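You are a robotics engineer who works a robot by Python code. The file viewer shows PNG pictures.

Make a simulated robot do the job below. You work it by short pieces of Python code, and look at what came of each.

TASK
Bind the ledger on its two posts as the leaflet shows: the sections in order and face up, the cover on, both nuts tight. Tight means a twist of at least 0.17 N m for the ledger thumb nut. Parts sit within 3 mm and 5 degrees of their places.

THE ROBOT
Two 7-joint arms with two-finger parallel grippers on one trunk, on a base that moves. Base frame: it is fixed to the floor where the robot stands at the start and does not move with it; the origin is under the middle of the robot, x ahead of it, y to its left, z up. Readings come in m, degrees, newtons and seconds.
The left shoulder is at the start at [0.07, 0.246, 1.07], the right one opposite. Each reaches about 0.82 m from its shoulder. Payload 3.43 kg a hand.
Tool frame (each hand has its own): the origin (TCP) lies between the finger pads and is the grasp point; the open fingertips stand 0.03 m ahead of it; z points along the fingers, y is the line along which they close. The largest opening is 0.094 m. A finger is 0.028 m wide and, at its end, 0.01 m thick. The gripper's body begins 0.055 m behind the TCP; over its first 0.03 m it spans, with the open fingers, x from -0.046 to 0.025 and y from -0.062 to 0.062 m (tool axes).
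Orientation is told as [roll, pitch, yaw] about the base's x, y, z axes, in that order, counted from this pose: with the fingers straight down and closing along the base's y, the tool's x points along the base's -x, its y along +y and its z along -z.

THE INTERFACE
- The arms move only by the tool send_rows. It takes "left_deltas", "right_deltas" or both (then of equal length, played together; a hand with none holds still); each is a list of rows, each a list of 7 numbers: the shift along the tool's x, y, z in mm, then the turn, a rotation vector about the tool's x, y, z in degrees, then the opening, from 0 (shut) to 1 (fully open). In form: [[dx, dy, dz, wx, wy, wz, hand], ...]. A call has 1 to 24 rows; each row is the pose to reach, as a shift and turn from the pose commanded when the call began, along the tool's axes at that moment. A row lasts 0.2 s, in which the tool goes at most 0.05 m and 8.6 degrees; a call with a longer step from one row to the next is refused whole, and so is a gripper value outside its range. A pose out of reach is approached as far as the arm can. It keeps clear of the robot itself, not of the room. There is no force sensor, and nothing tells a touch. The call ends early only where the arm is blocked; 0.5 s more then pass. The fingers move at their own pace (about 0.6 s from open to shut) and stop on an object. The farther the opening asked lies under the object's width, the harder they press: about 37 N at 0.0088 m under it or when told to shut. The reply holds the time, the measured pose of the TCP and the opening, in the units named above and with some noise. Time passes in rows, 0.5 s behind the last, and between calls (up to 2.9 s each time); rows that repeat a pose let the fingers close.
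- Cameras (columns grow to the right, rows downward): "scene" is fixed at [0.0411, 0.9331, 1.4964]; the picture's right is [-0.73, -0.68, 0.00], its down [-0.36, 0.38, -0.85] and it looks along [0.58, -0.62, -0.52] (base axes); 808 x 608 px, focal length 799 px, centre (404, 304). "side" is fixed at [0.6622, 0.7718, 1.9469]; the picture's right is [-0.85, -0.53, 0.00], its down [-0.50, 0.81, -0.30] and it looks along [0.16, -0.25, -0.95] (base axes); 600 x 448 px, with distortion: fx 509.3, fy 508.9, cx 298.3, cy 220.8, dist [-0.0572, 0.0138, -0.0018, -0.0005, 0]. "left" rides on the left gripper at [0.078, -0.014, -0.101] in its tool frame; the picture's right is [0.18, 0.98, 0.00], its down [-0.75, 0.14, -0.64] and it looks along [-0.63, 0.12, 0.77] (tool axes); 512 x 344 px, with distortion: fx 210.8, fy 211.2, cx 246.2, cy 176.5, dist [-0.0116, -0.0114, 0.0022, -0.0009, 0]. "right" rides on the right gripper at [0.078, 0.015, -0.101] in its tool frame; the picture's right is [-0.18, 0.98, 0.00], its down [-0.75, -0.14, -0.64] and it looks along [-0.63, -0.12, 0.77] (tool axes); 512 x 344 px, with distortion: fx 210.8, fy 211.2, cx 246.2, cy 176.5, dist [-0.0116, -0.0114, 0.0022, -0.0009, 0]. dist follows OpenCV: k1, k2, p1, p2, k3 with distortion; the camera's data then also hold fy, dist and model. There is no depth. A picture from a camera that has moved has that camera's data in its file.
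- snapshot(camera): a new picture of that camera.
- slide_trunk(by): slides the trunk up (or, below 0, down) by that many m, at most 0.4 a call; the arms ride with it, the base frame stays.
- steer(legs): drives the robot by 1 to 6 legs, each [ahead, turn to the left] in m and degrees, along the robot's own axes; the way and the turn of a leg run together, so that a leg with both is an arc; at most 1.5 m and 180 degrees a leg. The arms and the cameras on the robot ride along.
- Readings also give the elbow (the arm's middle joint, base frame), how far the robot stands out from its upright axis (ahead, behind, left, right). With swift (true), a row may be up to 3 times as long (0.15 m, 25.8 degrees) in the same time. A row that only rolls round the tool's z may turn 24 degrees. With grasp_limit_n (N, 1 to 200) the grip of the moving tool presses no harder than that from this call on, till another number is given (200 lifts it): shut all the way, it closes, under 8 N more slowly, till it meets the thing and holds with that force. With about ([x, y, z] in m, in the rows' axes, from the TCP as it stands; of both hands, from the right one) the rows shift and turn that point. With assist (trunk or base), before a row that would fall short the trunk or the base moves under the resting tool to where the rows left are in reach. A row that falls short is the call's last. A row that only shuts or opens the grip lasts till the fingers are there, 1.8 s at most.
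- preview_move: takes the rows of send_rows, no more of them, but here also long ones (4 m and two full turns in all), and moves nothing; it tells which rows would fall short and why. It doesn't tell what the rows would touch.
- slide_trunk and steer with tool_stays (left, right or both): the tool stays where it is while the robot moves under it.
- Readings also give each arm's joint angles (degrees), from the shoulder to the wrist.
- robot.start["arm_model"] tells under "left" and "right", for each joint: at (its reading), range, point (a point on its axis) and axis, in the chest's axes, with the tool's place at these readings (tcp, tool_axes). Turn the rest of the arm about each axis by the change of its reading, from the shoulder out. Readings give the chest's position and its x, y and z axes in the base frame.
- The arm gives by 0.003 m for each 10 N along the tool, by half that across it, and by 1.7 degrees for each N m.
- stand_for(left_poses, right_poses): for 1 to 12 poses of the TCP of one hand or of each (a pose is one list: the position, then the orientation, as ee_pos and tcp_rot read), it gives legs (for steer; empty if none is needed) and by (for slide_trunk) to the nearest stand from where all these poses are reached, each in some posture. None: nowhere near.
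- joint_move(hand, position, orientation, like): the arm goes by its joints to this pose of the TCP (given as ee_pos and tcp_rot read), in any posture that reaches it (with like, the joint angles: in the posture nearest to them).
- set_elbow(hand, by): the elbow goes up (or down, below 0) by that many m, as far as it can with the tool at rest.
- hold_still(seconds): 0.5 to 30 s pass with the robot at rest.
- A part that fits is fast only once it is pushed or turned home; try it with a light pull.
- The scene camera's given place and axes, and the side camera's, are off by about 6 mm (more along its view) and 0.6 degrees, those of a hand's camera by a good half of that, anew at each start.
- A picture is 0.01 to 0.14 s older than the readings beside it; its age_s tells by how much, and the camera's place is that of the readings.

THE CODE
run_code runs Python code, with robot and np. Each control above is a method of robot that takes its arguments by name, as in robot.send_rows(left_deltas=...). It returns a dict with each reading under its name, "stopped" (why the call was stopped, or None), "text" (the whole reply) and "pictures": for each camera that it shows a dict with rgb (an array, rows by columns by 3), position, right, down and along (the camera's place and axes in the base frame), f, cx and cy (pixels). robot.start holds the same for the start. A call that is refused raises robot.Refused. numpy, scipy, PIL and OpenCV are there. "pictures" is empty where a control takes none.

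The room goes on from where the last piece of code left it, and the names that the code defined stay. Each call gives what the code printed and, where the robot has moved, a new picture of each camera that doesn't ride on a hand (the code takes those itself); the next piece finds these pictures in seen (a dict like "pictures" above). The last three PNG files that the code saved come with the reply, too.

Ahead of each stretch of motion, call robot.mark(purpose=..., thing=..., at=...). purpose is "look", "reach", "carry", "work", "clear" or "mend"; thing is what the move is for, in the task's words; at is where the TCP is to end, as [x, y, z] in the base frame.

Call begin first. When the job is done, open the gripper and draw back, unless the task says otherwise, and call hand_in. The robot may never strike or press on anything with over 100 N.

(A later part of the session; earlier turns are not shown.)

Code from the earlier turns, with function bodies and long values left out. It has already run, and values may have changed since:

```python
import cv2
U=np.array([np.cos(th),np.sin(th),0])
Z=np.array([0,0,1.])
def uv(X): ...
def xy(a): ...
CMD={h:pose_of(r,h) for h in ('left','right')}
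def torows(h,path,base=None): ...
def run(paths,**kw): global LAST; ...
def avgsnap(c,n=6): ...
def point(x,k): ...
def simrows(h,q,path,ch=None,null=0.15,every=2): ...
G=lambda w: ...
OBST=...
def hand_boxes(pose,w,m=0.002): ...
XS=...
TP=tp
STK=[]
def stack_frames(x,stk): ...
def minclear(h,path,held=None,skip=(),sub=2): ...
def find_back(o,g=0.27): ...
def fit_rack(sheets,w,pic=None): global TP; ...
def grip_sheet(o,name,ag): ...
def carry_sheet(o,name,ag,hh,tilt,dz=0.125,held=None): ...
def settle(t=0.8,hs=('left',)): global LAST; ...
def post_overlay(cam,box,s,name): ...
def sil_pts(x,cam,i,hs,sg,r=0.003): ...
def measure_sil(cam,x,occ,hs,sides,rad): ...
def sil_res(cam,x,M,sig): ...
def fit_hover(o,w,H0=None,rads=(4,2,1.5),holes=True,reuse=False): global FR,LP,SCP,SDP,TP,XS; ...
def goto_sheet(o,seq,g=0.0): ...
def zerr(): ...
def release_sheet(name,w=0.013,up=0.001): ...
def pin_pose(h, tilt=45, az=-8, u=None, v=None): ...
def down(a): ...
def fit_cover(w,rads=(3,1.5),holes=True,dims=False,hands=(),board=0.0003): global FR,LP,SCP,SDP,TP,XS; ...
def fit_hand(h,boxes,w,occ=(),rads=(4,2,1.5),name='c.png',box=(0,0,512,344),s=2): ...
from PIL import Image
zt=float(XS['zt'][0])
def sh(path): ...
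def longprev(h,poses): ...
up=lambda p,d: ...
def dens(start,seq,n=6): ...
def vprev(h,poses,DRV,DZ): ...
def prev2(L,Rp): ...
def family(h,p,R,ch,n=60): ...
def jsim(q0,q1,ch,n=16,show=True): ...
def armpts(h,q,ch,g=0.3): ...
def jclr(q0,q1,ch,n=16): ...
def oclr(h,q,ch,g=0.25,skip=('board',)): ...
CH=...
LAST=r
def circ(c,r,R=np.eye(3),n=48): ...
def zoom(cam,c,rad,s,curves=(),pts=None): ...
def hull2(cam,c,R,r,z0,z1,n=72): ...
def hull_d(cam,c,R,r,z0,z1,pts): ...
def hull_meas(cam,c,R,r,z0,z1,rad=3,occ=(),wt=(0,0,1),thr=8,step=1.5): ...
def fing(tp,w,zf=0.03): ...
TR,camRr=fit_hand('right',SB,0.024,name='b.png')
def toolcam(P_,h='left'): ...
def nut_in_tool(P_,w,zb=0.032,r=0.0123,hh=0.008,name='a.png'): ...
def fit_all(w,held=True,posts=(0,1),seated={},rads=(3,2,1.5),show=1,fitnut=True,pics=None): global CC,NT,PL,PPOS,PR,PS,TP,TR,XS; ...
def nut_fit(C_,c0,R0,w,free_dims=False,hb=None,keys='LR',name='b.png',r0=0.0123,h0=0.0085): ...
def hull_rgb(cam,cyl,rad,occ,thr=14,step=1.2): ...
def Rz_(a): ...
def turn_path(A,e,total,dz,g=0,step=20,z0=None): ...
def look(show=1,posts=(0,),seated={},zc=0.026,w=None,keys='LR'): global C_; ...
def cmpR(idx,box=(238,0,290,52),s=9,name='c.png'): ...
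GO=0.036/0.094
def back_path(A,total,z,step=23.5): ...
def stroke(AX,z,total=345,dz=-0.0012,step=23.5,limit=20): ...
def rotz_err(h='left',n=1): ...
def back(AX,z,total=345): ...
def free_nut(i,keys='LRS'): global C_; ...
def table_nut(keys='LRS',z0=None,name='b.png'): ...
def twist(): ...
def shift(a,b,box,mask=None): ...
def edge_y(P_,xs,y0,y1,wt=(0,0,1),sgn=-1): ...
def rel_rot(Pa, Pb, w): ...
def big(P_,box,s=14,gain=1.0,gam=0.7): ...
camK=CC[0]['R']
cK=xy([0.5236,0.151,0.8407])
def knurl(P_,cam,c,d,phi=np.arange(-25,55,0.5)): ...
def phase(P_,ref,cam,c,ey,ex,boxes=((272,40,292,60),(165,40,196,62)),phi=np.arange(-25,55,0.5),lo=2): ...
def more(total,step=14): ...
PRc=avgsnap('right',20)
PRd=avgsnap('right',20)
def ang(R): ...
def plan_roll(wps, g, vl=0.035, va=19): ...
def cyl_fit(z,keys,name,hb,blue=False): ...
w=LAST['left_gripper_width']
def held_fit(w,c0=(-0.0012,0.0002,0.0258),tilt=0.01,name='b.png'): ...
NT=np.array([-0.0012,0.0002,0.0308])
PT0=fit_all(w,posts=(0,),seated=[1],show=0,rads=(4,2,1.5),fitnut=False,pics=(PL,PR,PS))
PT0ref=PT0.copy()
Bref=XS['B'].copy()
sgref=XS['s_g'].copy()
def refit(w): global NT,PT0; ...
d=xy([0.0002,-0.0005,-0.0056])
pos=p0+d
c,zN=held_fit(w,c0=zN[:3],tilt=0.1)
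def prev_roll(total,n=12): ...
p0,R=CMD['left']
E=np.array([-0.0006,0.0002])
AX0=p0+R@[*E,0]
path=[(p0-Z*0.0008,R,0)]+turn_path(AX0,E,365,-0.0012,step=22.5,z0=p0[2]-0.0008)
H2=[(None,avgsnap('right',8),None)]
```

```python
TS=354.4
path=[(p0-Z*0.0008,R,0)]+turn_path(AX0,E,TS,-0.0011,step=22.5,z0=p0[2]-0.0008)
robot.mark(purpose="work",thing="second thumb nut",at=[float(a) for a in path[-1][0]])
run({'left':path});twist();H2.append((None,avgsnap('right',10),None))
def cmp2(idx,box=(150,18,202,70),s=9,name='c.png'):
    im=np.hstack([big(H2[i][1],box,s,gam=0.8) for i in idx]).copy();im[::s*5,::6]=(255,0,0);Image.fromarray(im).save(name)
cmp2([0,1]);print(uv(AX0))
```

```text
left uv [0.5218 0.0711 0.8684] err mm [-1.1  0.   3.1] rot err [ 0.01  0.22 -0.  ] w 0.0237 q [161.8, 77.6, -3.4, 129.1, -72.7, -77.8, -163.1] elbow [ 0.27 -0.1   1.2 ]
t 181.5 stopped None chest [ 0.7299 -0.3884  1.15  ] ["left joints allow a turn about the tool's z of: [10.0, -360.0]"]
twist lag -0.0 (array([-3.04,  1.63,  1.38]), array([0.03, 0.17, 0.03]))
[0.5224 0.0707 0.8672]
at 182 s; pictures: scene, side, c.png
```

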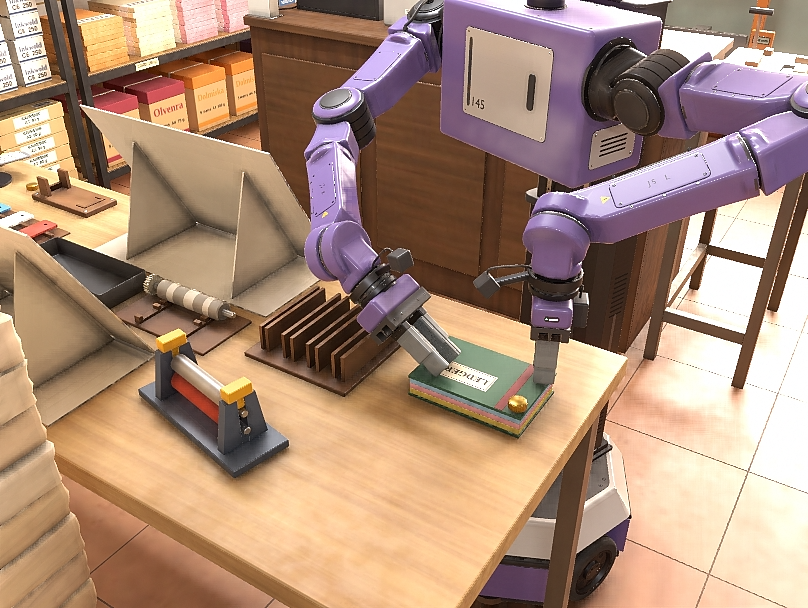

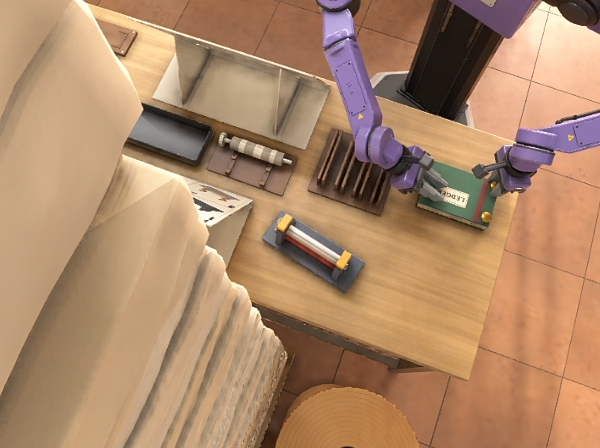

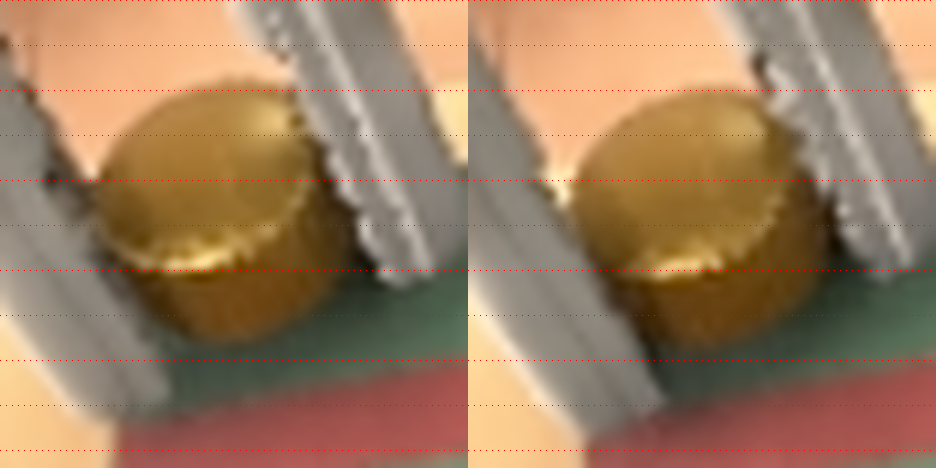

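```python
def stroke(AX,z,total=345,dz=-0.0012,step=23.5,limit=20,thing="second thumb nut"):
    p0,R=CMD['left'];p=np.array([AX[0],AX[1],z]);n=int(np.ceil(total/step))+1;wt=np.ones(n);wt[0]=wt[-1]=0.5;s=np.cumsum(wt)/wt.sum()
    path=[(p,R,0.029/0.094),(p,R,0)]+[(p+Z*dz*t,R@Rz_(total*t),0) for t in s]
    robot.mark(purpose="work",thing=thing,at=[float(a) for a in path[-1][0]])
    return run({'left':path},grasp_limit_n=limit)
def back(AX,z,total=345,thing="second thumb nut"):
    path=back_path(AX,total,z);robot.mark(purpose="work",thing=thing,at=[float(a) for a in path[-1][0]]);return run({'left':path})
def track2(P_):
    s=shift(H2[0][1],P_,(215,82,232,100));e=edge_y(P_,(173,177),22,36,(0,0.5,1));return round(e,2),s.round(2),round(e-s[1],2)
AX=xy([0.5226,0.0705,0])
for z_,lim in ((0.8668,20),(0.8660,20),(0.8655,200)):
    if not back(AX,z_,total=TS): break
    if not stroke(AX,z_,total=TS,dz=-0.0007,limit=lim): break
    twist();H2.append((None,avgsnap('right',10),None))
    if track2(H2[-1][1])[2]-track2(H2[-2][1])[2]<0.35: print('no descent');break
for H_ in H2: print(track2(H_[1]))
n=len(H2);cmp2([n-3,n-2,n-1])
```

```text
left uv [0.5212 0.0718 0.8661] err mm [-1.4  1.3 -0.7] rot err [ 0.16 -0.16 -0.1 ] w 0.0356 q [147.5, 14.9, -15.4, 129.2, -8.6, -18.4, 124.0] elbow [ 0.5  -0.05  1.37]
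t 185.8 stopped None chest [ 0.7302 -0.3885  1.1496] ["left joints allow a turn about the tool's z of: [360.0, -110.0]"]
left uv [0.521  0.0716 0.8656] err mm [-1.6  1.1 -0.5] rot err [-0.01  0.54 -0.5 ] w 0.0237 q [162.0, 78.6, -3.2, 129.3, -72.9, -79.2, -162.8] elbow [ 0.27 -0.1   1.19]
t 190.8 stopped None chest [ 0.73   -0.3884  1.1466] ["left joints allow a turn about the tool's z of: [10.0, -360.0]"]
twist lag -0.5 (array([-1.13,  2.05, -1.59]), array([-0.  ,  0.52, -0.33]))
left uv [0.5212 0.0708 0.8655] err mm [-1.4  0.3 -0.5] rot err [-0.19  0.25  0.1 ] w 0.0358 q [147.5, 14.8, -15.1, 129.1, -9.9, -19.0, 125.9] elbow [ 0.5  -0.05  1.37]
t 195.2 stopped None chest [ 0.7312 -0.3874  1.1491] ["left joints allow a turn about the tool's z of: [360.0, -110.0]"]
left uv [0.5214 0.0707 0.8651] err mm [-1.2  0.2 -0.2] rot err [ 0.05  0.13 -0.  ] w 0.0241 q [161.8, 79.3, -3.5, 129.2, -73.7, -78.9, -162.6] elbow [ 0.27 -0.1   1.19]
t 199.9 stopped None chest [ 0.7313 -0.3877  1.1501] ["left joints allow a turn about the tool's z of: [10.0, -360.0]"]
twist lag -0.0 (array([-1.28,  1.88, -1.09]), array([0.06, 0.14, 0.01]))
left uv [0.5231 0.0706 0.865 ] err mm [ 0.5  0.1 -0.5] rot err [-0.16  0.16  0.4 ] w 0.0359 q [147.4, 14.8, -14.9, 129.2, -10.5, -18.6, 126.7] elbow [ 0.5  -0.05  1.37]
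t 204.3 stopped None chest [ 0.7291 -0.388   1.1495] ["left joints allow a turn about the tool's z of: [360.0, -110.0]"]
left uv [0.5229 0.0709 0.8645] err mm [ 0.3  0.4 -0.3] rot err [ 0.05  0.13 -0.3 ] w 0.0239 q [161.3, 79.5, -2.6, 129.2, -73.4, -79.5, -162.6] elbow [ 0.27 -0.1   1.19]
t 209.3 stopped None chest [ 0.7307 -0.3869  1.149 ] ["left joints allow a turn about the tool's z of: [10.0, -360.0]"]
twist lag -0.3 (array([-1.06,  1.2 , -1.2 ]), array([ 0.1 ,  0.15, -0.22]))
(np.float64(26.55), array([-0., -0.]), np.float64(26.55))
(np.float64(27.35), array([ 0.24, -0.04]), np.float64(27.4))
(np.float64(28.15), array([-0.41, -0.21]), np.float64(28.36))
(np.float64(28.99), array([-1.13, -0.79]), np.float64(29.77))
(np.float64(30.42), array([-1.08, -0.16]), np.float64(30.58))
at 209 s; pictures: scene, side, c.png
```

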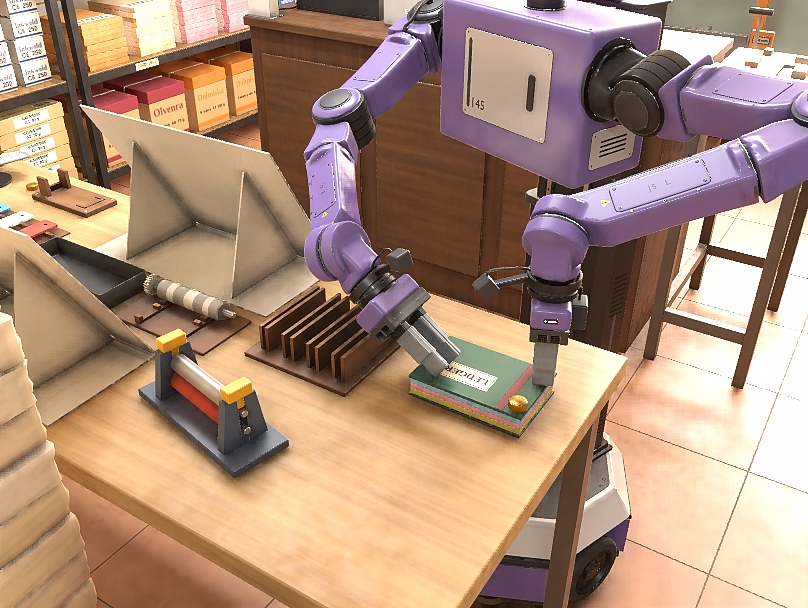

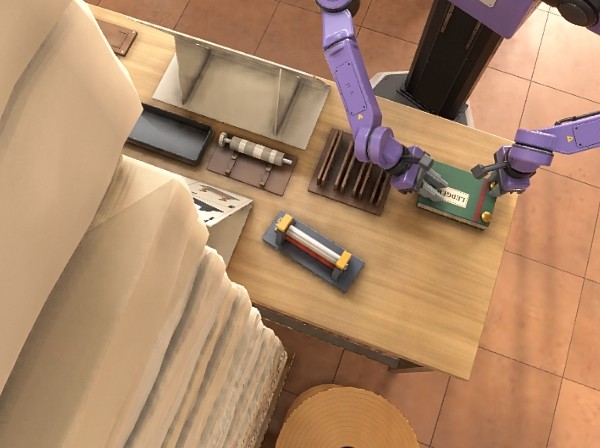

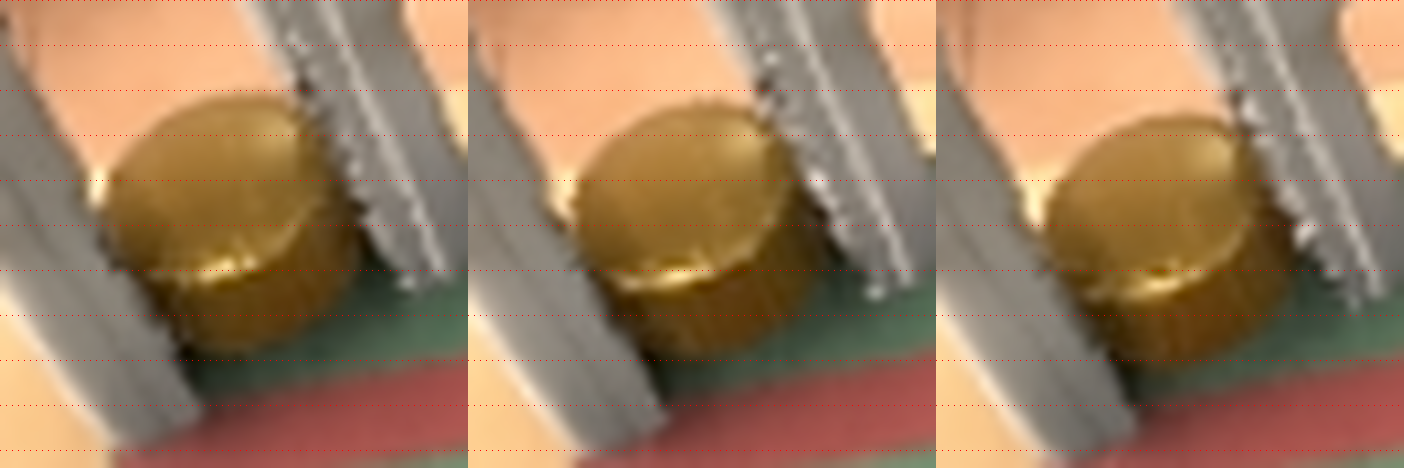

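```python
AX=xy([0.5226,0.0706,0])
back(AX,0.8658,total=275)
stroke(AX,0.8658,total=122,dz=0,step=20,limit=200);twist();H2.append((None,avgsnap('right',20),None))
p0,R=CMD['left'];robot.mark(purpose="work",thing="second thumb nut",at=[float(a) for a in p0])
run({'left':[(p0,R@Rz_(16.9),0)]});twist();H2.append((None,avgsnap('right',20),None))
for H_ in H2[-3:]: print(track2(H_[1]))
print(ang(CMD['left'][1]),shift(H2[-2][1],H2[-1][1],(245,10,285,45)))
Image.fromarray(np.vstack([big(H2[i][1],(152,36,200,66),20,gam=0.6) for i in (-2,-1)])).save('a.png')
```

```text
left uv [0.5223 0.0707 0.866 ] err mm [-0.3  0.1  0.2] rot err [-0.06  0.31  0.1 ] w 0.0357 q [151.2, 30.3, -11.2, 129.1, -48.4, -28.5, 82.9] elbow [ 0.43 -0.05  1.35]
t 212.8 stopped None chest [ 0.7305 -0.3875  1.1509] ["left joints allow a turn about the tool's z of: [290.0, -180.0]"]
left uv [0.5226 0.0702 0.8659] err mm [ 0.  -0.4  0.1] rot err [ 0.29 -0.12  0.2 ] w 0.0234 q [157.2, 57.8, -6.3, 129.4, -69.2, -55.2, -17.1] elbow [ 0.32 -0.08  1.28]
t 215.9 stopped None chest [ 0.7306 -0.3875  1.1509] ["left joints allow a turn about the tool's z of: [160.0, -310.0]"]
twist lag 0.2 (array([-0.53, -0.08, -0.49]), array([0.18, 0.01, 0.13]))
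left uv [0.5227 0.0709 0.8653] err mm [ 0.1  0.3 -0.5] rot err [ 0.19 -0.07  0.3 ] w 0.0234 q [158.2, 60.6, -6.1, 129.5, -69.9, -58.3, -32.7] elbow [ 0.31 -0.08  1.27]
t 216.6 stopped None chest [ 0.7312 -0.3875  1.1489] ["left joints allow a turn about the tool's z of: [150.0, -320.0]"]
twist lag 0.3 (array([-1.23,  0.27, -1.59]), array([ 0.25, -0.05,  0.33]))
(np.float64(30.42), array([-1.08, -0.16]), np.float64(30.58))
(np.float64(32.37), array([-1.13, -0.53]), np.float64(32.91))
(np.float64(25.8), array([-1.18, -0.46]), np.float64(26.25))
159.70000000000002 [-0.0219  0.0538]
at 217 s; pictures: scene, side, a.png
```

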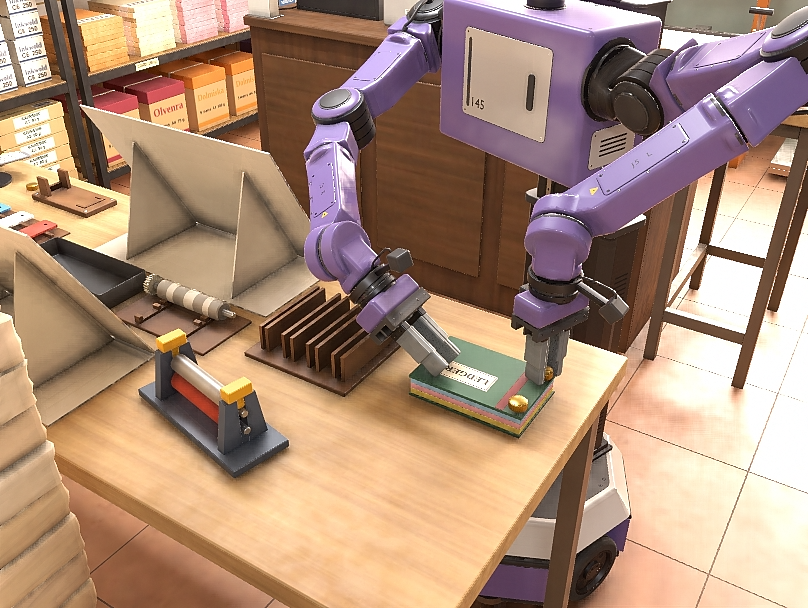

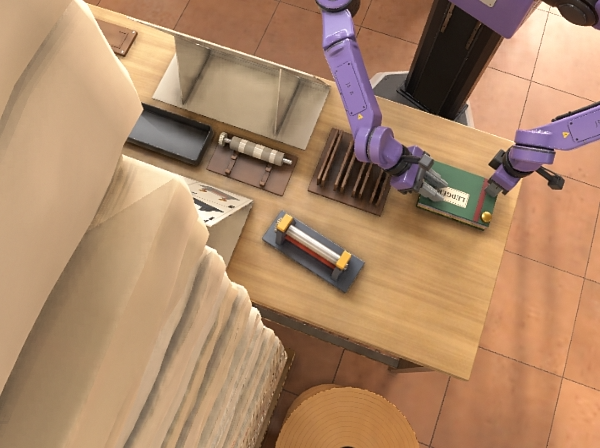

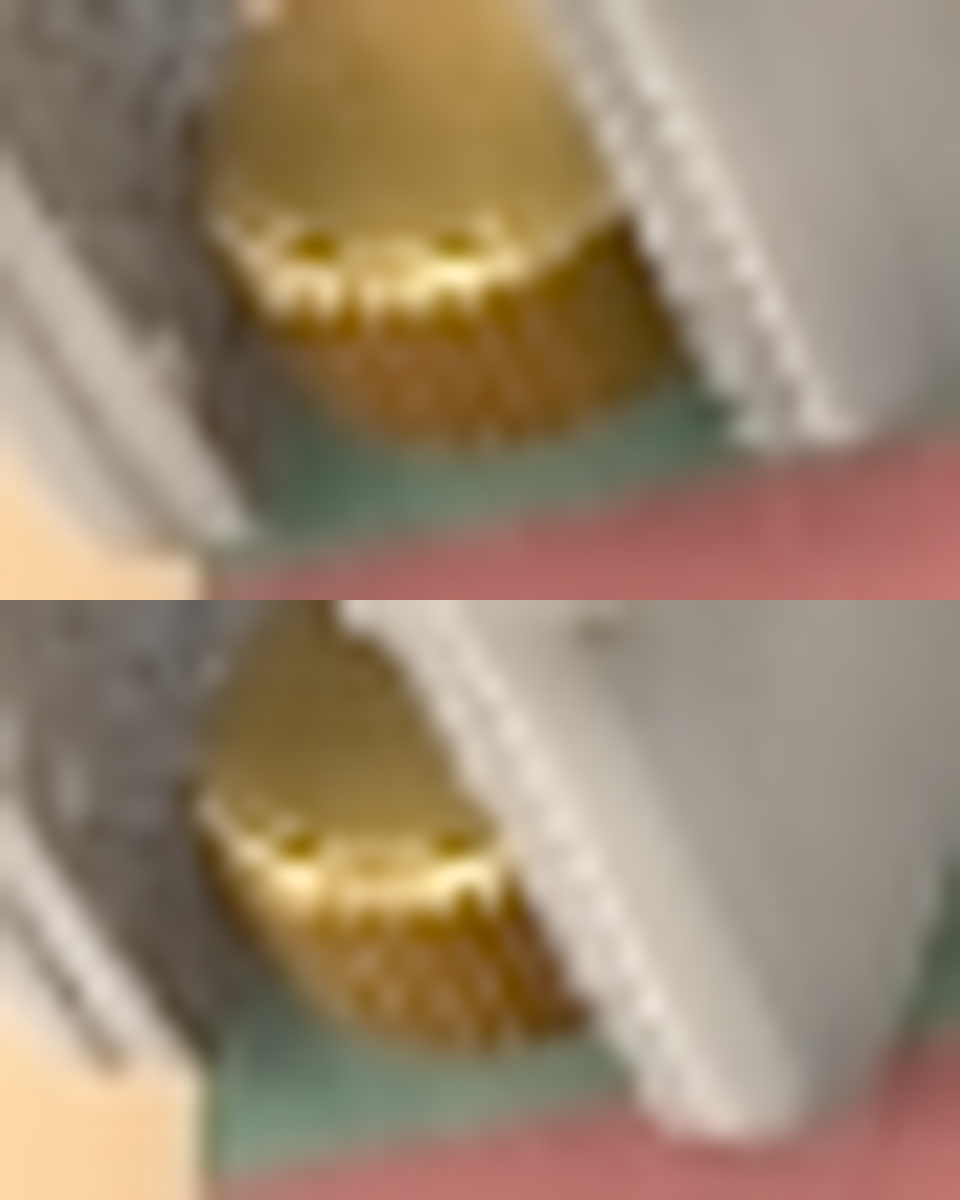

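```python
w=LAST['left_gripper_width'];NT=np.array([0,0,0.031])
PT0=fit_all(w,held=False,posts=(),seated=[0,1],show=0,rads=(5,3,2,1.5));C_=CC[0]
hb=hand_boxes(TP,w,0.0006)+hand_boxes(TR,0.024,0.002)
zA=cyl_fit(np.array([0.5215,0.0712,0.8393]),'LRS','b.png',hb);zB=cyl_fit(np.array([0.5212,0.1515,0.8393]),'LRS','c.png',hb)
print('over cover',(zA[2]-zt-0.0344)*1000,(zB[2]-zt-0.0344)*1000,'tips over cover',(TP[0][2]-0.03-zt-0.0344)*1000)
rows=[]
for i in (-2,-1):
    phi,s=knurl(H2[i][1],C_['R'],xy(zA),np.zeros(2),np.arange(-60,25,0.5));rows.append(s);o=[]
    for lo,hi in ((-42,-2),(-35,0),(-28,4)):
        m=(phi>lo)&(phi<hi);wn=np.hanning(m.sum()+8)[4:-4];A=(wn*(s[m]-np.average(s[m],weights=wn))*np.exp(-1j*32*np.radians(phi[m]))).sum()/wn.sum()*2;o.append((round(abs(A),3),round(np.degrees(np.angle(A)))))
    print(i,o)
im=np.vstack([np.tile(np.clip(128+s*1200,0,255),(40,1)) for s in rows]);Image.fromarray(np.uint8(cv2.resize(im,None,fx=6,fy=2,interpolation=cv2.INTER_NEAREST))).save('a.png')
```

```text
board [0.5104 0.1105 0.0058] moved [-0.0003 -0.0009  0.    ] dp [-0.  0.  0. -0.] ph [0.] nt [0.    0.    0.031] +- [0.001  0.0004 0.0008] sg [-0.0018 -0.0007  0.0028]
edges {'L': (57, 0.12), 'R': (93, 0.14), 'S': (105, 0.14)} {}
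L true-cmd (array([ 0.03, -0.41, -1.49]), array([ 0.25, -0.08,  0.33])) R (array([ 1.48, -0.49,  4.7 ]), array([-0.01,  0.52, -0.01]))
tool axis tip - post top mm [-0.91 -0.13 -7.11] nut - post [-0.91 -0.13 -7.11]
LRS [0.5222 0.0704 0.84  ] {'L': 48, 'R': 9, 'S': 5} 1.07
LRS [0.5221 0.1504 0.8399] {'L': 98, 'R': 78, 'S': 49} 0.86
over cover 7.079191328840037 6.973599565157959 tips over cover 1.3525595687574472
-2 [(np.float64(0.04), 142), (np.float64(0.046), 148), (np.float64(0.051), 149)]
-1 [(np.float64(0.053), -44), (np.float64(0.037), -21), (np.float64(0.07), 35)]
at 217 s; pictures: b.png, c.png, a.png
```

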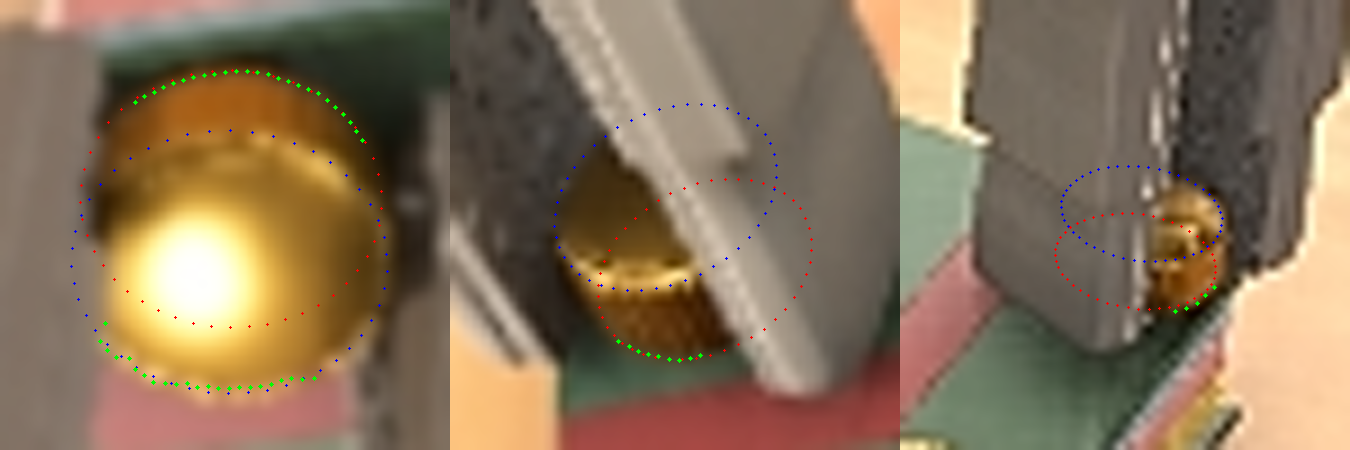

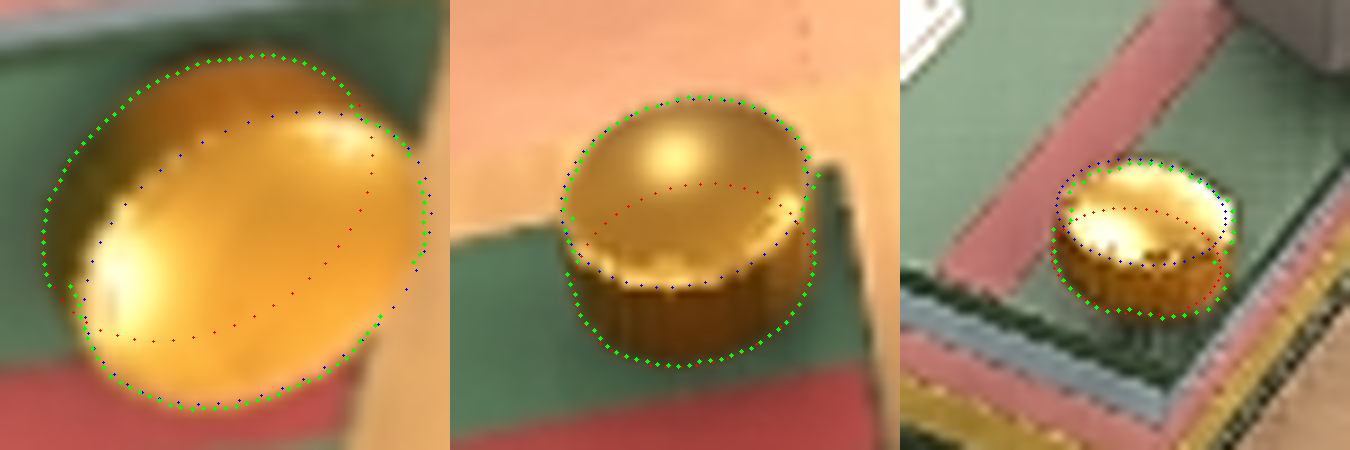

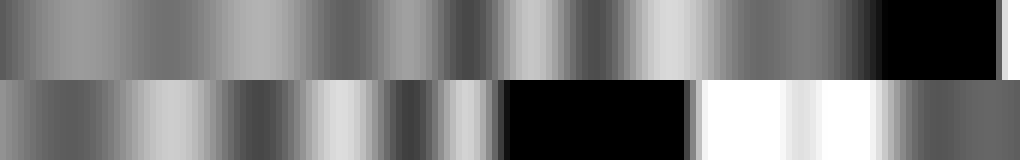

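```python
def stripes(pics,cam,c,rng_,wins,ref_box,name):
    rows=[]
    for P_ in pics:
        d=shift(pics[0],P_,ref_box);phi,s=knurl(P_,cam,c,d,np.arange(*rng_,0.5));rows.append(s);o=[]
        for lo,hi in wins:
            m=(phi>lo)&(phi<hi);wn=np.hanning(m.sum()+8)[4:-4];A=(wn*(s[m]-np.average(s[m],weights=wn))*np.exp(-1j*32*np.radians(phi[m]))).sum()/wn.sum()*2;o.append((float(round(abs(A),3)),round(np.degrees(np.angle(A)))))
        print(d.round(2),o)
    im=np.vstack([np.tile(np.clip(128+s*1200,0,255),(40,1)) for s in rows]);Image.fromarray(np.uint8(cv2.resize(im,None,fx=6,fy=2,interpolation=cv2.INTER_NEAREST))).save(name)
print('nut 1');stripes([PRc,PRd],camK,cK,(-60,25),((-45,-10),(-40,-5)),(165,40,196,62),'c.png')
def more(total,step=14,thing="second thumb nut"):
    p0,R=CMD['left'];n=int(np.ceil(total/step))+1;wt=np.ones(n);wt[0]=wt[-1]=0.5;s=np.cumsum(wt)/wt.sum()
    robot.mark(purpose="work",thing=thing,at=[float(a) for a in p0])
    return run({'left':[(p0,R@Rz_(total*t),0) for t in s]})
more(97.7,20);twist();H2.append((None,avgsnap('right',20),None))
p0,R=CMD['left'];run({'left':[(p0,R@Rz_(16.9),0)]});twist();H2.append((None,avgsnap('right',20),None))
print('nut 2');stripes([H2[-2][1],H2[-1][1]],C_['R'],xy(zA),(-20,65),((5,40),(10,45),(15,50)),(245,10,285,45),'b.png')
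Image.fromarray(np.vstack([big(H2[i][1],(152,32,200,62),20,gam=0.6) for i in (-2,-1)])).save('a.png')
```

```text
nut 1
[-0. -0.] [(0.068, 37), (0.082, 26)]
[-0.35  0.01] [(0.107, -2), (0.131, 2)]
left uv [0.5219 0.0709 0.8643] err mm [-0.7  0.3 -1.5] rot err [-0.18 -0.13  0.2 ] w 0.0234 q [161.0, 75.2, -4.0, 129.1, -72.7, -74.4, -125.6] elbow [ 0.27 -0.09  1.21]
t 218.2 stopped None chest [ 0.7302 -0.3875  1.1508] ["left joints allow a turn about the tool's z of: [50.0, -360.0]"]
twist lag 0.2 (array([-2.57,  0.44, -2.54]), array([-0.2 , -0.  ,  0.35]))
left uv [0.5219 0.0711 0.8642] err mm [-0.7  0.5 -1.6] rot err [-0.14  0.14  0.2 ] w 0.0234 q [160.9, 77.1, -3.1, 129.0, -72.7, -76.9, -141.5] elbow [ 0.27 -0.1   1.2 ]
t 219.0 stopped None chest [ 0.7294 -0.3889  1.1489] ["left joints allow a turn about the tool's z of: [30.0, -360.0]"]
twist lag 0.2 (array([-2.54,  0.24, -0.66]), array([-0.24,  0.09,  0.41]))
nut 2
[-0.  0.] [(0.065, -49), (0.049, -56), (0.036, -71)]
[0.23 0.25] [(0.029, 119), (0.017, 110), (0.009, 84)]
at 219 s; pictures: scene, side, c.png, b.png, a.png
```

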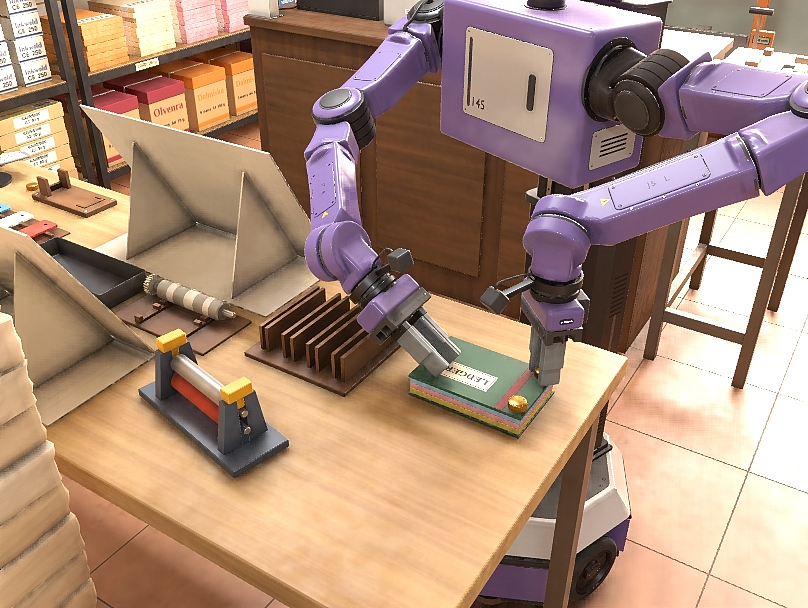

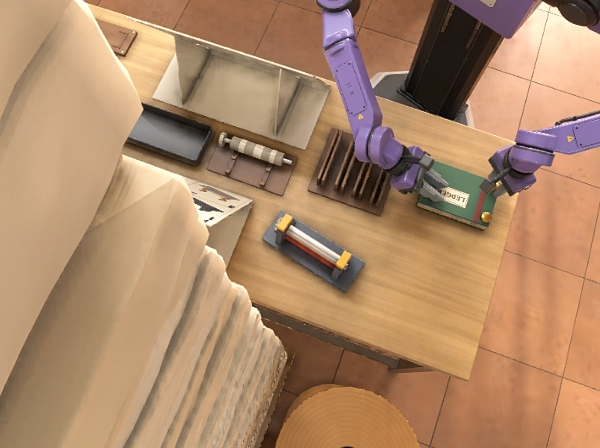

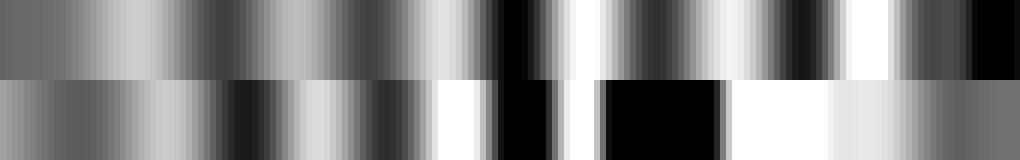

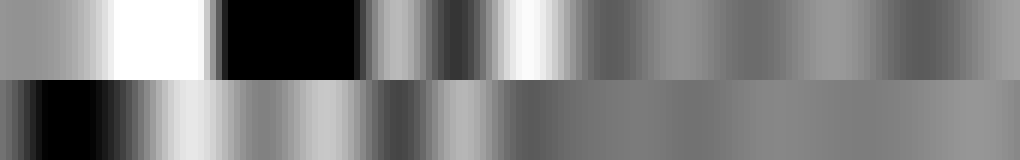

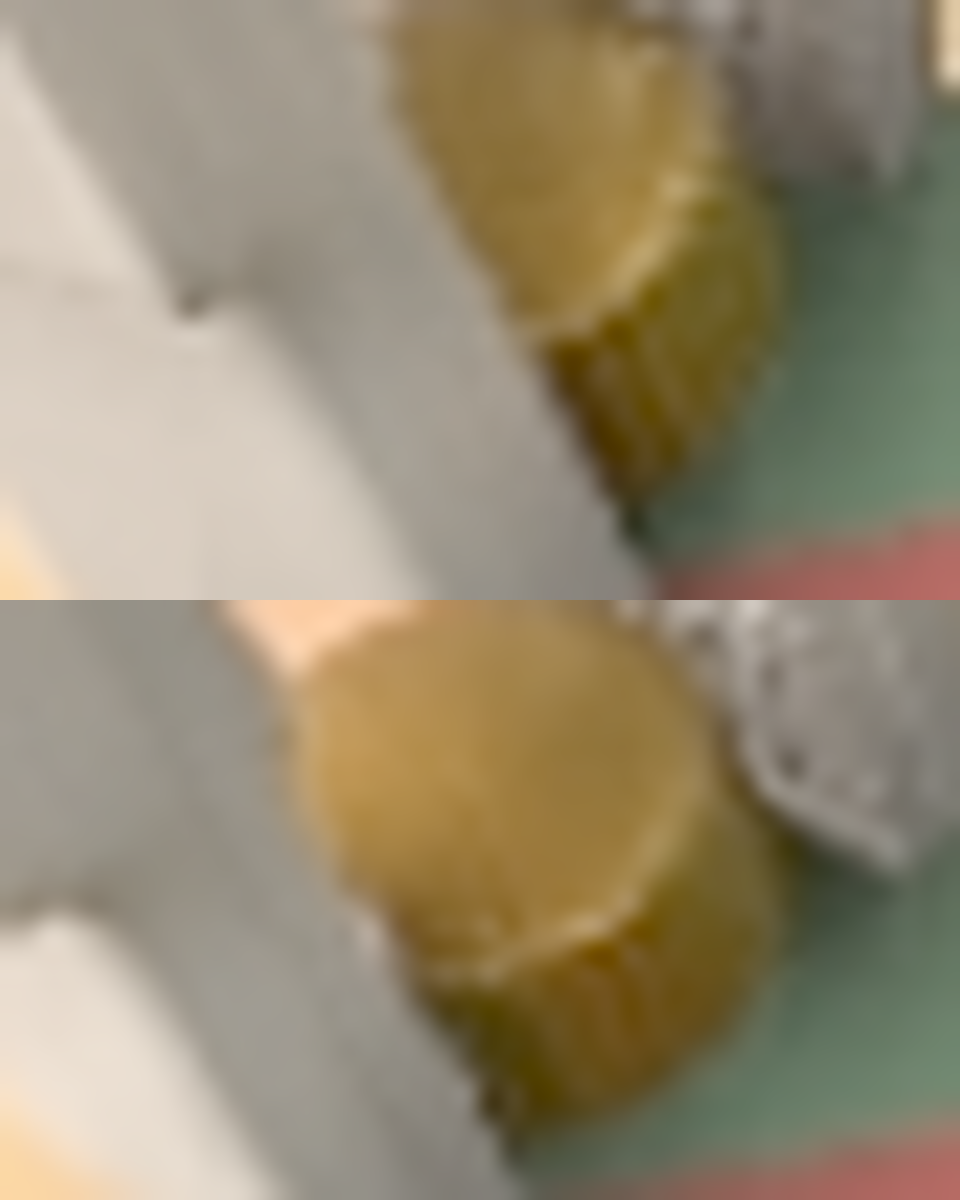

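```python
for i,H_ in enumerate(H2):
    P_=H_[1];s=shift(H2[4][1],P_,(245,10,285,45));s2=shift(H2[4][1],P_,(215,82,232,100))
    print(i,'top',[round(edge_y(P_,xs,24,37,(0,0.5,1)),2) for xs in ((171,174),(174,177),(177,180))],'bottom',[round(edge_y(P_,xs,52,62,(1,-1,0)),2) for xs in ((174,178),(180,184))],'nut1 shift',s.round(2),'label shift',s2.round(2))
cmp2([4,5,8],s=10)
NT=np.array([0,0,0.031]);PT0=fit_all(w,held=False,posts=(),seated=[0,1],show=0,rads=(5,3,2,1.5));C_=CC[0]
print('tips over cover',(TP[0][2]-0.03-zt-0.0344)*1000)
```

```text
0 top [np.float64(27.07), np.float64(26.39), np.float64(26.44)] bottom [np.float64(55.32), np.float64(53.4)] nut1 shift [1.  0.2] label shift [1.12 0.13]
1 top [np.float64(28.2), np.float64(27.23), np.float64(27.12)] bottom [np.float64(56.12), np.float64(54.61)] nut1 shift [1.29 0.13] label shift [1.32 0.1 ]
2 top [np.float64(28.62), np.float64(28.08), np.float64(27.88)] bottom [np.float64(56.64), np.float64(55.21)] nut1 shift [1.09 0.03] label shift [ 0.56 -0.04]
3 top [np.float64(29.41), np.float64(28.85), np.float64(28.87)] bottom [np.float64(57.08), np.float64(55.69)] nut1 shift [-0.09 -0.34] label shift [-0.08 -0.43]
4 top [np.float64(30.84), np.float64(30.39), np.float64(30.21)] bottom [np.float64(58.22), np.float64(56.82)] nut1 shift [-0.  0.] label shift [-0. -0.]
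5 top [np.float64(31.37), np.float64(32.6), np.float64(29.38)] bottom [np.float64(58.06), np.float64(56.82)] nut1 shift [-0.09 -0.18] label shift [-0.06 -0.26]
6 top [np.float64(36.68), np.float64(25.87), np.float64(35.93)] bottom [np.float64(58.25), np.float64(57.35)] nut1 shift [-0.12 -0.13] label shift [-0.14 -0.21]
7 top [np.float64(31.62), np.float64(30.25), np.float64(30.28)] bottom [np.float64(53.66), np.float64(56.03)] nut1 shift [0.56 0.15] label shift [0.29 0.03]
8 top [np.float64(31.74), np.float64(30.75), np.float64(30.42)] bottom [np.float64(52.36), np.float64(57.45)] nut1 shift [0.8  0.41] label shift [0.49 0.44]
board [0.5114 0.1111 0.0028] moved [ 0.001   0.0006 -0.003 ] dp [ 0.  0. -0.  0.] ph [0.] nt [-0.    -0.     0.031] +- [0.001  0.0004 0.0008] sg [-0.0023 -0.0006  0.0027]
edges {'L': (103, 0.15), 'R': (93, 0.12), 'S': (105, 0.19)} {}
L true-cmd (array([-1.02,  0.97, -2.02]), array([-0.24,  0.14,  0.44])) R (array([ 1.2 , -0.59,  4.95]), array([0.12, 0.44, 0.05]))
tool axis tip - post top mm [-2.99  0.42 -7.63] nut - post [-2.99  0.42 -7.63]
tips over cover 0.8285865431702927
at 219 s; pictures: c.png, a.png
```

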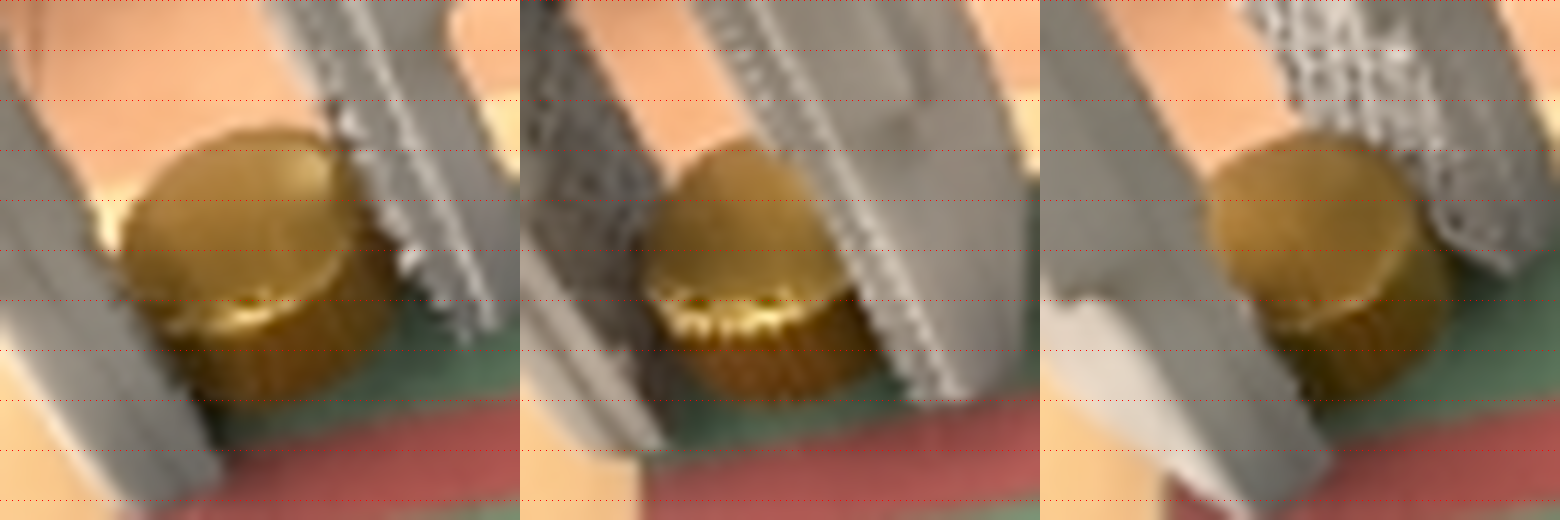

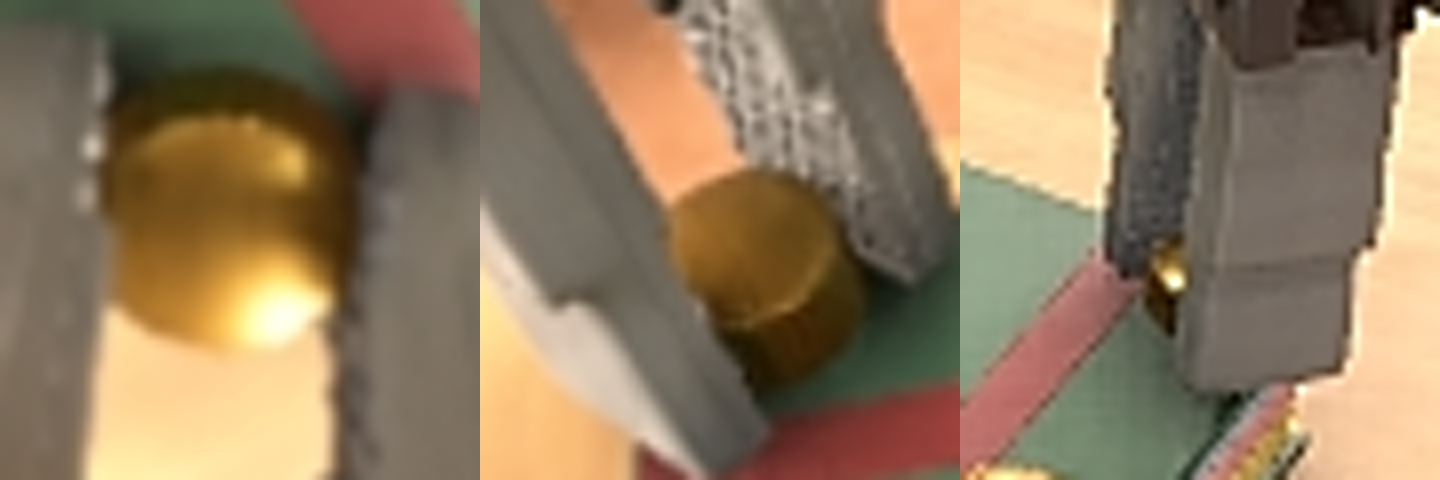

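```python
AX=xy([0.5224,0.0706,0])
back(AX,0.8663,total=325)
a_=ang(CMD['left'][1]);print(a_)
stroke(AX,0.8663,total=a_+360-178,dz=0,step=22,limit=200);twist();H2.append((None,avgsnap('right',20),None))
p0,R=CMD['left'];robot.mark(purpose="work",thing="second thumb nut",at=[float(a) for a in p0])
run({'left':[(p0,R@Rz_(16.9),0)]});twist();H2.append((None,avgsnap('right',20),None))
stripes([H2[5][1],H2[6][1],H2[-2][1],H2[-1][1]],CC[0]['R'],xy(zA+[0.0003,0.0004,0]),(-60,25),((-48,-20),(-45,-15)),(245,10,285,45),'b.png')
Image.fromarray(np.vstack([big(H2[i][1],(152,36,200,66),20,gam=0.6) for i in (-2,-1)])).save('a.png')
```

```text
left uv [0.5224 0.0706 0.8656] err mm [ 0.   0.  -0.7] rot err [-0.02  0.1   0.3 ] w 0.0356 q [148.2, 17.3, -14.4, 129.2, -18.9, -19.5, 126.4] elbow [ 0.49 -0.05  1.37]
t 222.9 stopped None chest [ 0.7293 -0.3875  1.1502] ["left joints allow a turn about the tool's z of: [360.0, -110.0]"]
10.099999999999987
left uv [0.521  0.0717 0.8671] err mm [-1.4  1.1  0.8] rot err [ 0.4  -0.01  0.1 ] w 0.0241 q [157.8, 58.0, -6.7, 129.4, -69.1, -55.6, -15.9] elbow [ 0.32 -0.08  1.28]
t 226.4 stopped None chest [ 0.729  -0.387   1.1505] ["left joints allow a turn about the tool's z of: [170.0, -310.0]"]
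twist lag 0.1 (array([-3.25,  1.14, -1.16]), array([ 0.41, -0.11,  0.2 ]))
left uv [0.5213 0.0716 0.8669] err mm [-1.1  1.   0.6] rot err [0.22 0.03 0.1 ] w 0.0236 q [158.4, 61.4, -5.8, 129.2, -69.8, -59.6, -31.2] elbow [ 0.31 -0.08  1.27]
t 227.4 stopped None chest [ 0.7289 -0.3873  1.1497] ["left joints allow a turn about the tool's z of: [150.0, -320.0]"]
twist lag 0.1 (array([-2.35,  1.4 , -1.29]), array([0.24, 0.1 , 0.19]))
[-0.  0.] [(0.031, -171), (0.036, -172)]
[-0.02  0.05] [(0.062, 5), (0.072, 5)]
[1.22 1.11] [(0.03, 4), (0.036, -3)]
[1.38 1.13] [(0.057, -19), (0.072, -20)]
at 227 s; pictures: scene, side, b.png, a.png
```

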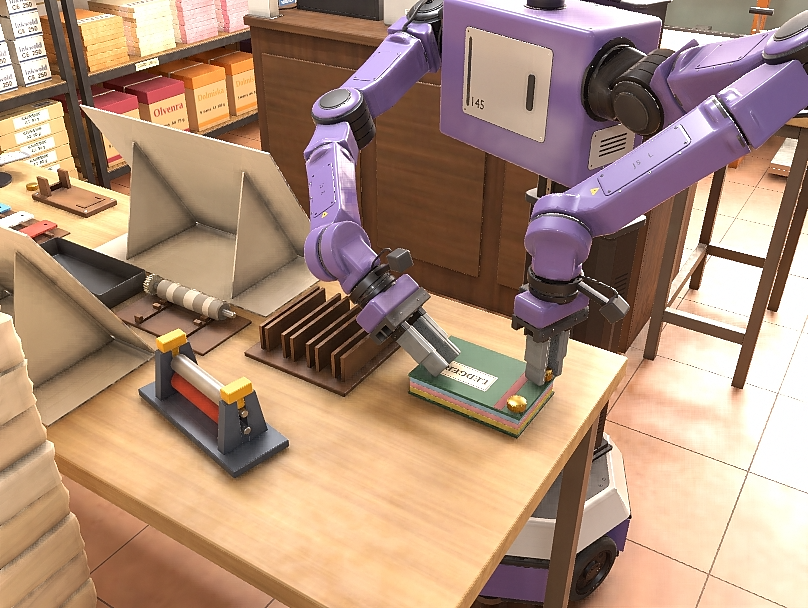

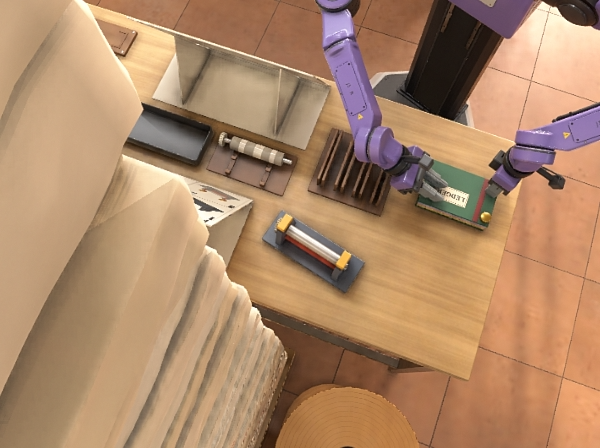

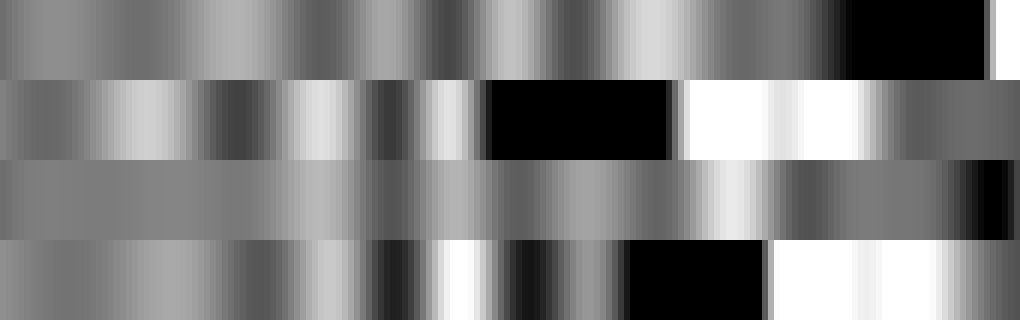

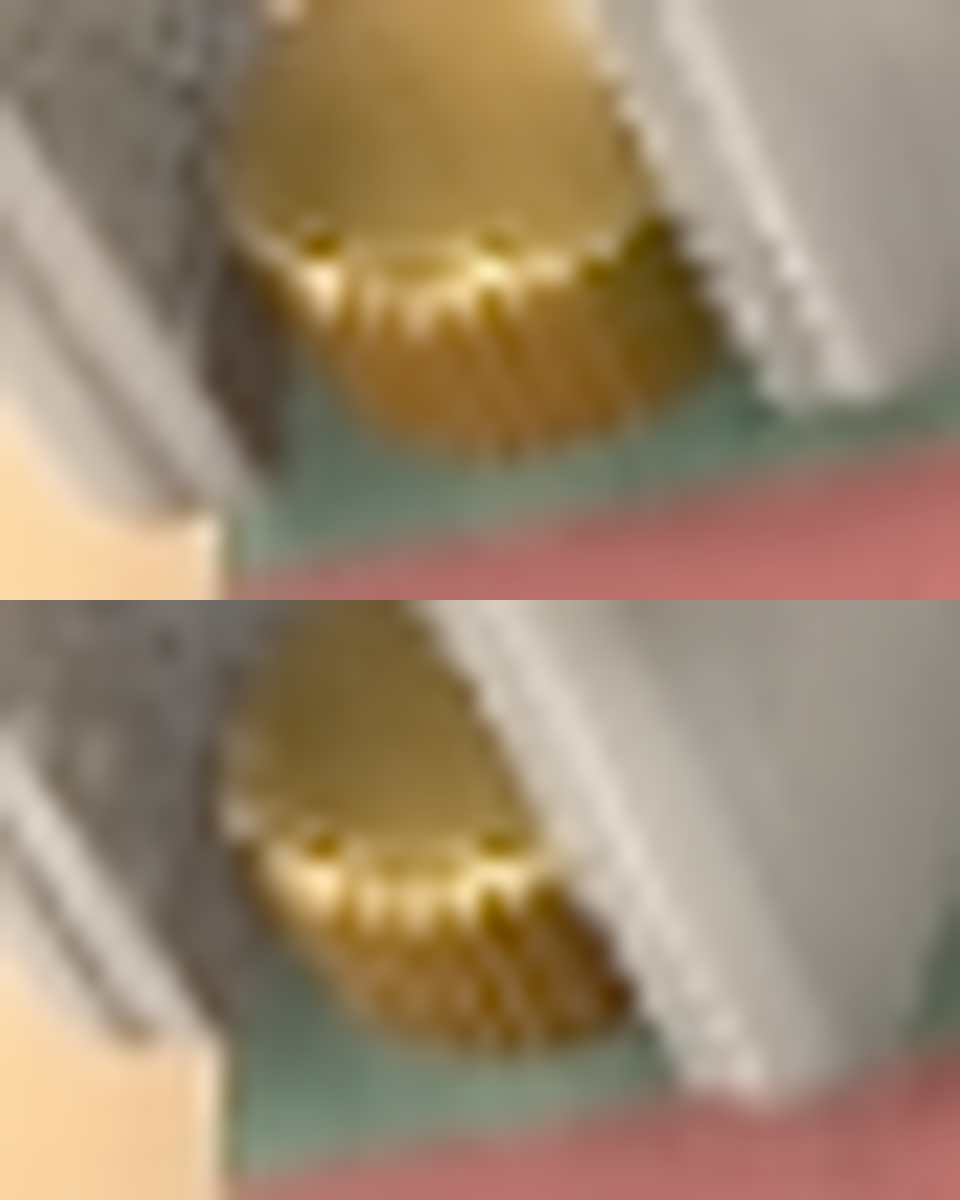

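```python
p0,R=CMD['left'];pr,Rr=CMD['right'];a0=ang(R)
q0_=uv(point(XS,'P:0t'));OBST['post0']=([q0_[0]-.0125,q0_[1]-.0125,zt],[q0_[0]+.0125,q0_[1]+.0125,zt+0.046]);OBST.pop('n0',None)
g=0.45
pL=[(p0,R,GO)]+[(p0+Z*z_+xy([du,dv,0]),R,g) for z_,du,dv in ((0.005,0,0),(0.018,0,0),(0.040,-0.004,0.004),(0.064,-0.016,0.016),(0.082,-0.032,0.032),(0.090,-0.042,0.042))]
pR=[(pr,Rr,0.25)]+[(pr+Z*z_+xy([du,dv,0]),Rr,0.25) for z_,du,dv in ((0.006,0,0),(0.018,0.001,0),(0.040,0.006,-0.003),(0.066,0.016,-0.010),(0.088,0.027,-0.018),(0.098,0.033,-0.022))]
t=robot.preview_move(left_deltas=torows('left',pL),right_deltas=torows('right',pR))['text'];print(t)
q=np.array(LAST['right_joint angles']);m=[]
for a in pR: q=simrows('right',q,[a],every=0);m.append(oclr('right',q,CH).get('leaf',0.07))
print(m)
if 'every row' in t and min(m)>0.015:
    robot.mark(purpose="clear",thing="ledger",at=[float(a) for a in pL[-1][0]])
    run({'left':pL,'right':pR})
    PL,PR,PS=avgsnap('left',8),avgsnap('right',8),avgsnap('scene',8)
    Image.fromarray(big(PS,(395,325,575,450),7,gam=1)).save('a.png')
    Image.fromarray(PL['rgb']).resize((1024,688),Image.BICUBIC).save('b.png')
    Image.fromarray(PR['rgb']).resize((1024,688),Image.BICUBIC).save('c.png')
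```

```text
every row is in reach
[0.026, 0.025, 0.022, 0.02, 0.021, 0.018, 0.015]
at 227 s; pictures: scene, side
```

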